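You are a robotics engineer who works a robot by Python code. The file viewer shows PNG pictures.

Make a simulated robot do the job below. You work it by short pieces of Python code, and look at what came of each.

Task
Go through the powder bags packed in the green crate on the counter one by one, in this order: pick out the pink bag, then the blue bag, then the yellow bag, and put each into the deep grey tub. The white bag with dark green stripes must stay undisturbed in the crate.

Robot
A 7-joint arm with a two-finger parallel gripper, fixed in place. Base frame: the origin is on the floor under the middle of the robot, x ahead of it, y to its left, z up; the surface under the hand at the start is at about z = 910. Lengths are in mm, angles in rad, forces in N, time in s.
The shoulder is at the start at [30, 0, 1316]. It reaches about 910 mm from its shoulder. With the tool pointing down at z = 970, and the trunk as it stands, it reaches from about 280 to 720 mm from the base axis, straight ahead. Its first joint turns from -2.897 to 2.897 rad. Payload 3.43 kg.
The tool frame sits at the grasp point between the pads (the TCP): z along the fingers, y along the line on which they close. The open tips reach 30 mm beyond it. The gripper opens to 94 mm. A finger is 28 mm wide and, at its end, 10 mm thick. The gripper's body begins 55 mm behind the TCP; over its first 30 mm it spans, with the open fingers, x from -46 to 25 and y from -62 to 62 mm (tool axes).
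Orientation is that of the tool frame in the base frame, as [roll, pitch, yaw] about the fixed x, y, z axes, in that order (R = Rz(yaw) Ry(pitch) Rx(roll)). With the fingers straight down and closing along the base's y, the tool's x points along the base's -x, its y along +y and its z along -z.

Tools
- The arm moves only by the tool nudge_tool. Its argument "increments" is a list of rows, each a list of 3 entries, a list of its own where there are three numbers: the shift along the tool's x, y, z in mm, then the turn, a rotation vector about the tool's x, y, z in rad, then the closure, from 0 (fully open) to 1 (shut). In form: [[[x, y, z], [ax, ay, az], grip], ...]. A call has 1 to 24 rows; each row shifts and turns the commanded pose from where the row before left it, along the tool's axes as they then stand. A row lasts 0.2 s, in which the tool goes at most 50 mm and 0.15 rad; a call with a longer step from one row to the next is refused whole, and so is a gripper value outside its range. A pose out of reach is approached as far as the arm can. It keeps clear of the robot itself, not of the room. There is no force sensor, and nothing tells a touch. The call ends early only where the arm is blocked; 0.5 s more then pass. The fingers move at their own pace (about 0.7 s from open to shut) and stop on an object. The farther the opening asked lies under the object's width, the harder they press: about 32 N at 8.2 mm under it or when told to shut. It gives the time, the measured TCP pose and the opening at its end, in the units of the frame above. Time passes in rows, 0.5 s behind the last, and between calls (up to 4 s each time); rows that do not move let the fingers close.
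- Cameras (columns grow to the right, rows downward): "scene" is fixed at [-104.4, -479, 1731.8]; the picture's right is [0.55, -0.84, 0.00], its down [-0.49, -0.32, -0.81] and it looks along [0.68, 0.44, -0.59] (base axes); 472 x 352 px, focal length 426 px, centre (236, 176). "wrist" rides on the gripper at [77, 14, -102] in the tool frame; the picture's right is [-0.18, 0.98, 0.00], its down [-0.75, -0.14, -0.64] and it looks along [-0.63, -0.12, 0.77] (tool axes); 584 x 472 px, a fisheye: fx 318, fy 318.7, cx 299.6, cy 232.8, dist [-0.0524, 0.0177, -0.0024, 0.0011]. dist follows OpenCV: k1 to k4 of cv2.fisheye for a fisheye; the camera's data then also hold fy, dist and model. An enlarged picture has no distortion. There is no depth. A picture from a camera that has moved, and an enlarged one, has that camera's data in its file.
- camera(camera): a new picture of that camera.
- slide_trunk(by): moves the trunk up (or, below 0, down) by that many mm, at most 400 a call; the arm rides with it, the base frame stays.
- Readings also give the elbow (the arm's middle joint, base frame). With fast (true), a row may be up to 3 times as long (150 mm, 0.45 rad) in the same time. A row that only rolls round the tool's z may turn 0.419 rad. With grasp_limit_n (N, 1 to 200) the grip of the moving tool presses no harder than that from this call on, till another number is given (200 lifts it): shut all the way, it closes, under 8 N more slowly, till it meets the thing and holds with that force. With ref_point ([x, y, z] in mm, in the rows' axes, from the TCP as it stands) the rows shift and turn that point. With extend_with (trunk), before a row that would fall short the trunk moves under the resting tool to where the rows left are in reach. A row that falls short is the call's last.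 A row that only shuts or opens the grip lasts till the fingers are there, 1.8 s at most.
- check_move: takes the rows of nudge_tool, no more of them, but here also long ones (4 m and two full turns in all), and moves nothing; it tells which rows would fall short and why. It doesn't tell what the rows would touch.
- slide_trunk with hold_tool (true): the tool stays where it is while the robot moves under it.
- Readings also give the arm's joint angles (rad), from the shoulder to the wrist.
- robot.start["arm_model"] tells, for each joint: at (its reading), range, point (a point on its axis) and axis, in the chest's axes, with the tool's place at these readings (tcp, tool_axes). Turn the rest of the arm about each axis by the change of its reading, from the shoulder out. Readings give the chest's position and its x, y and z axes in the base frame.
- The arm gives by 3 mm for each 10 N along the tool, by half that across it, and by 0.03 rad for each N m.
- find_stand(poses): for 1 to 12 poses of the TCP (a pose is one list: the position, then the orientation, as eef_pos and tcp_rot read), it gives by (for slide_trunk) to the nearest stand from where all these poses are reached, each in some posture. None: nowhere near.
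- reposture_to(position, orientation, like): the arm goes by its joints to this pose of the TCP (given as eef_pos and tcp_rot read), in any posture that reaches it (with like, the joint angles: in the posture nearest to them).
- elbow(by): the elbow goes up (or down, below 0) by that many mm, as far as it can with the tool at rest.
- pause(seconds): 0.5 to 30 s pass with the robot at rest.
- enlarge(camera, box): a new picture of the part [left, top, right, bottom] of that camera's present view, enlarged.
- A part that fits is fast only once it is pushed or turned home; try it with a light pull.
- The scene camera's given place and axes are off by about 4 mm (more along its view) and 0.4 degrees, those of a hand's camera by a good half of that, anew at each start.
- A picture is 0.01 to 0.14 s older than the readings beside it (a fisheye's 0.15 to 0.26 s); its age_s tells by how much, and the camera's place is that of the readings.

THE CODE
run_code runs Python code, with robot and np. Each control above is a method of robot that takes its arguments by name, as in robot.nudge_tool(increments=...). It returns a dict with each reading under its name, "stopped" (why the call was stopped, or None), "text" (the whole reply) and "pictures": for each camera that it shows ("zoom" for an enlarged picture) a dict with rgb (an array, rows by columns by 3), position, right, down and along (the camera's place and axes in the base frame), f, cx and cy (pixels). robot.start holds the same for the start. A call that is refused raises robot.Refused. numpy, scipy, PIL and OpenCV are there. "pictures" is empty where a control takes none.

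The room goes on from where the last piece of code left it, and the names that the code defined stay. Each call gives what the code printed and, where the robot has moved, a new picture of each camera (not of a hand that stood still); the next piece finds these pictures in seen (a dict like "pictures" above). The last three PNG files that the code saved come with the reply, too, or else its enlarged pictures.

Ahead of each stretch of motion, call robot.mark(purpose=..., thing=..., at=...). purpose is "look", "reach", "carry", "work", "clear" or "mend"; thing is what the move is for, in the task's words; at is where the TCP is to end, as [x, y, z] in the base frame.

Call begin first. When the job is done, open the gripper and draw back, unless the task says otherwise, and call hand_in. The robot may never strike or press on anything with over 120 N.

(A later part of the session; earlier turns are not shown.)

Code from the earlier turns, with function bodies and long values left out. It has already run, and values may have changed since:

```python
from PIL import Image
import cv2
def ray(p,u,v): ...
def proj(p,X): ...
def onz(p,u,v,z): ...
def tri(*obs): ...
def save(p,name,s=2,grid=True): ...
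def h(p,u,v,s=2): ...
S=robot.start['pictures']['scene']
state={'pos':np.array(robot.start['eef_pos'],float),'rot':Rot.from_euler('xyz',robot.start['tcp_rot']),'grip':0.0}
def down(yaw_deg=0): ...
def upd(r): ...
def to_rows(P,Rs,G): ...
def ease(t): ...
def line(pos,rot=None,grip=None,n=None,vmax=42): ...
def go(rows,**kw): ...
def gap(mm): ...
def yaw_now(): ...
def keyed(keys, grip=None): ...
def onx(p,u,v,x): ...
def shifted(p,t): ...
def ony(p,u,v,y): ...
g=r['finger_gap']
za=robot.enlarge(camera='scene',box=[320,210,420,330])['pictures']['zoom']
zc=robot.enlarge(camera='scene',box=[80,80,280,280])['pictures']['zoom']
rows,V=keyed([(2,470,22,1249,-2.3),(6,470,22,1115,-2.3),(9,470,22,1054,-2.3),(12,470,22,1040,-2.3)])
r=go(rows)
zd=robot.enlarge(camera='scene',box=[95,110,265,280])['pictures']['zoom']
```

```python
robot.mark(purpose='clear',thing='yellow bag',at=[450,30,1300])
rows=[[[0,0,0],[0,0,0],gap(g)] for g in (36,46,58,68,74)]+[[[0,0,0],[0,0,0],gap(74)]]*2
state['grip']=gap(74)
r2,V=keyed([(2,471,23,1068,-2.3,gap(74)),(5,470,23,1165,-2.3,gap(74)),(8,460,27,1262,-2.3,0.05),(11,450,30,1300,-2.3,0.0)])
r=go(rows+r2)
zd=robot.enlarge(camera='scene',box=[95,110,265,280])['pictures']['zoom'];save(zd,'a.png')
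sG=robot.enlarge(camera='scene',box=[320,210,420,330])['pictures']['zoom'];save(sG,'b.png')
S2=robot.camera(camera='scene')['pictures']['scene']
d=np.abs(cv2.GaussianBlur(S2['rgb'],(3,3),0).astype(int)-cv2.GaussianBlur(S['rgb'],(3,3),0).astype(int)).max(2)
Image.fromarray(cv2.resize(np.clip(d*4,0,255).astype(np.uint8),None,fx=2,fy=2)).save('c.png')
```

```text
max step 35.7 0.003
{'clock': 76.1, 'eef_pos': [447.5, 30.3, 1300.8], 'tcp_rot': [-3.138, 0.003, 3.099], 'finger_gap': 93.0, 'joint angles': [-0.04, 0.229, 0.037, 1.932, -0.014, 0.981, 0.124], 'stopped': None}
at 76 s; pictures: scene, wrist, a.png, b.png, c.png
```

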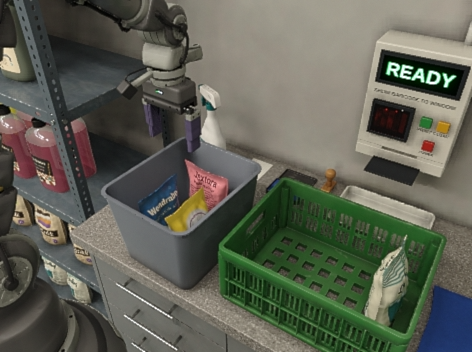

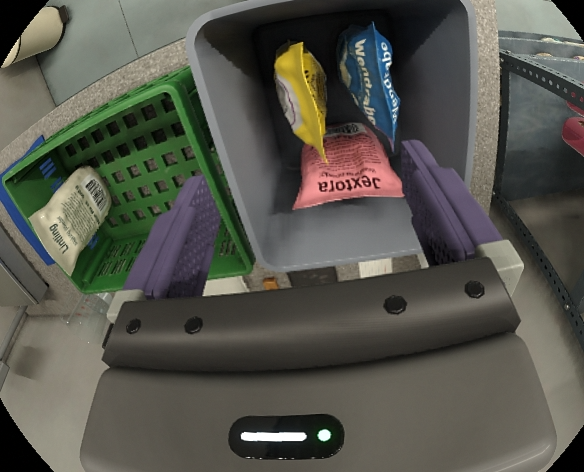

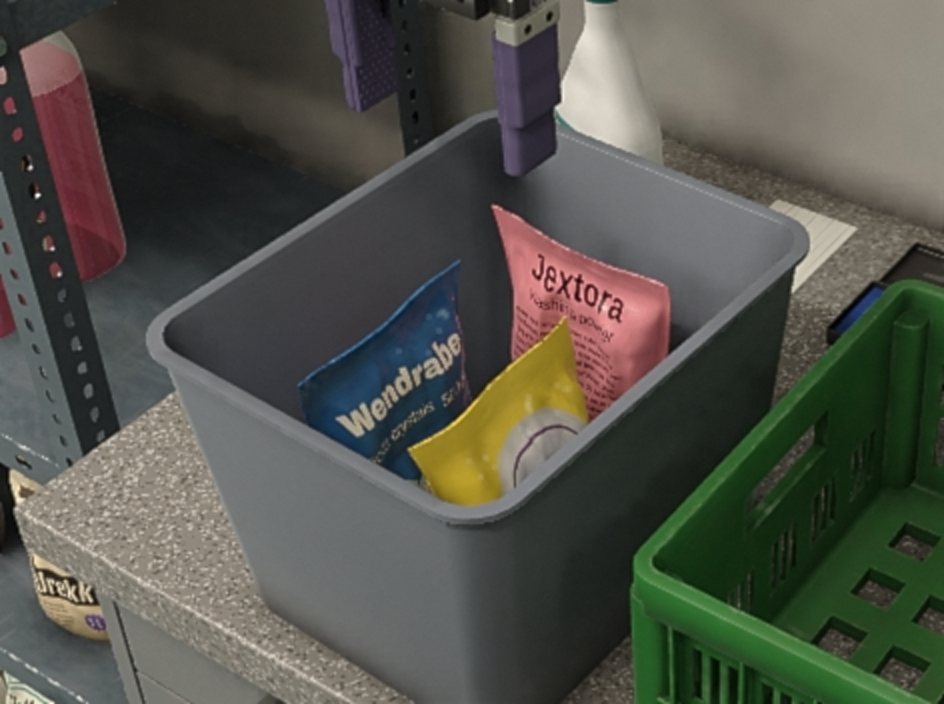

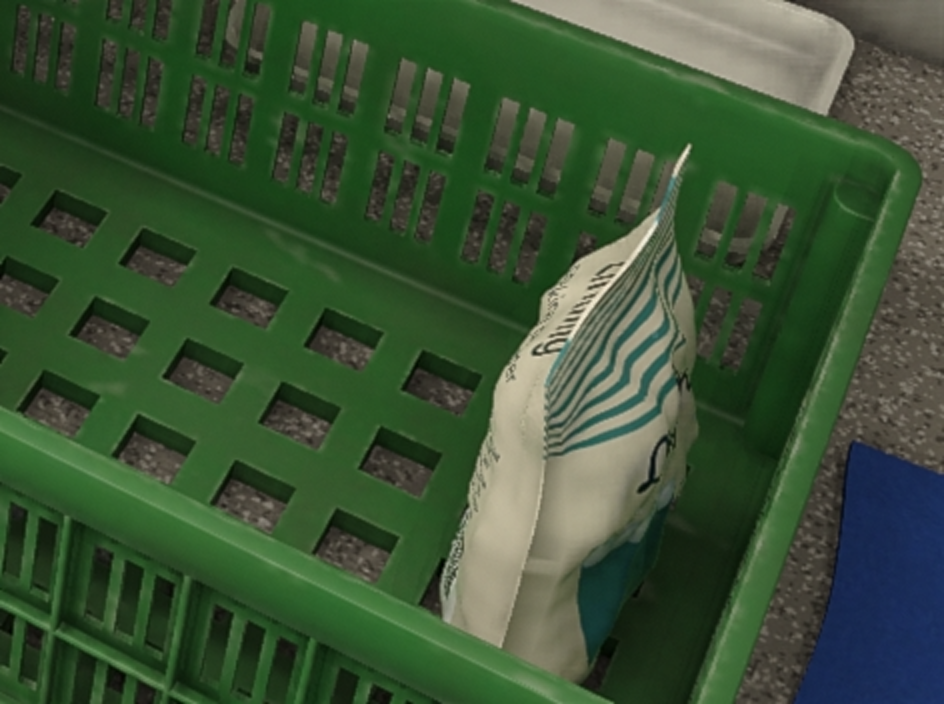

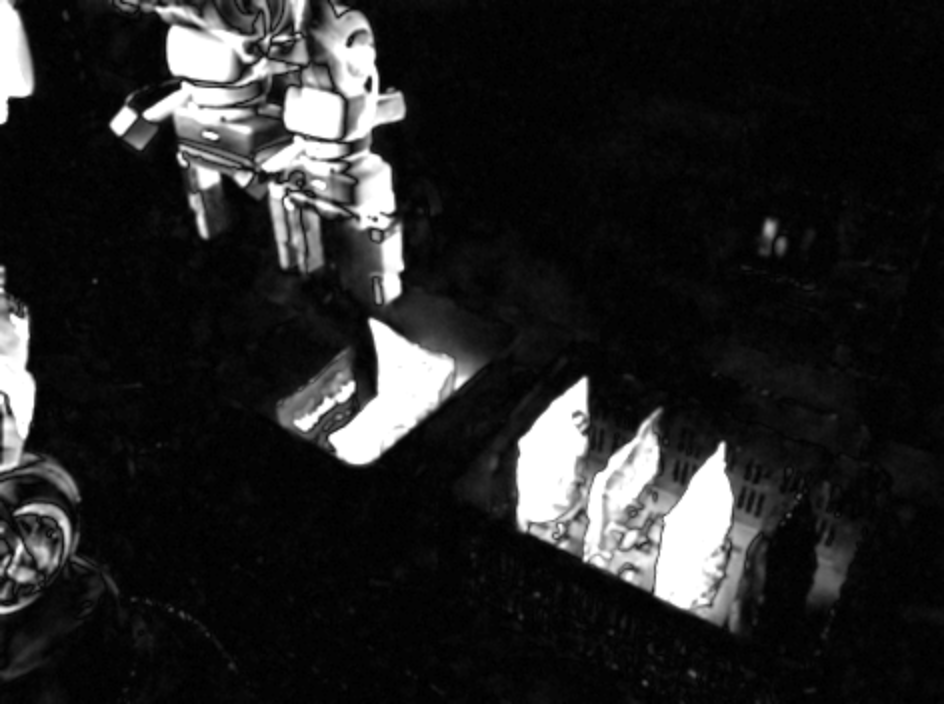

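Request:
hand_in()

```text
Handed in.
```

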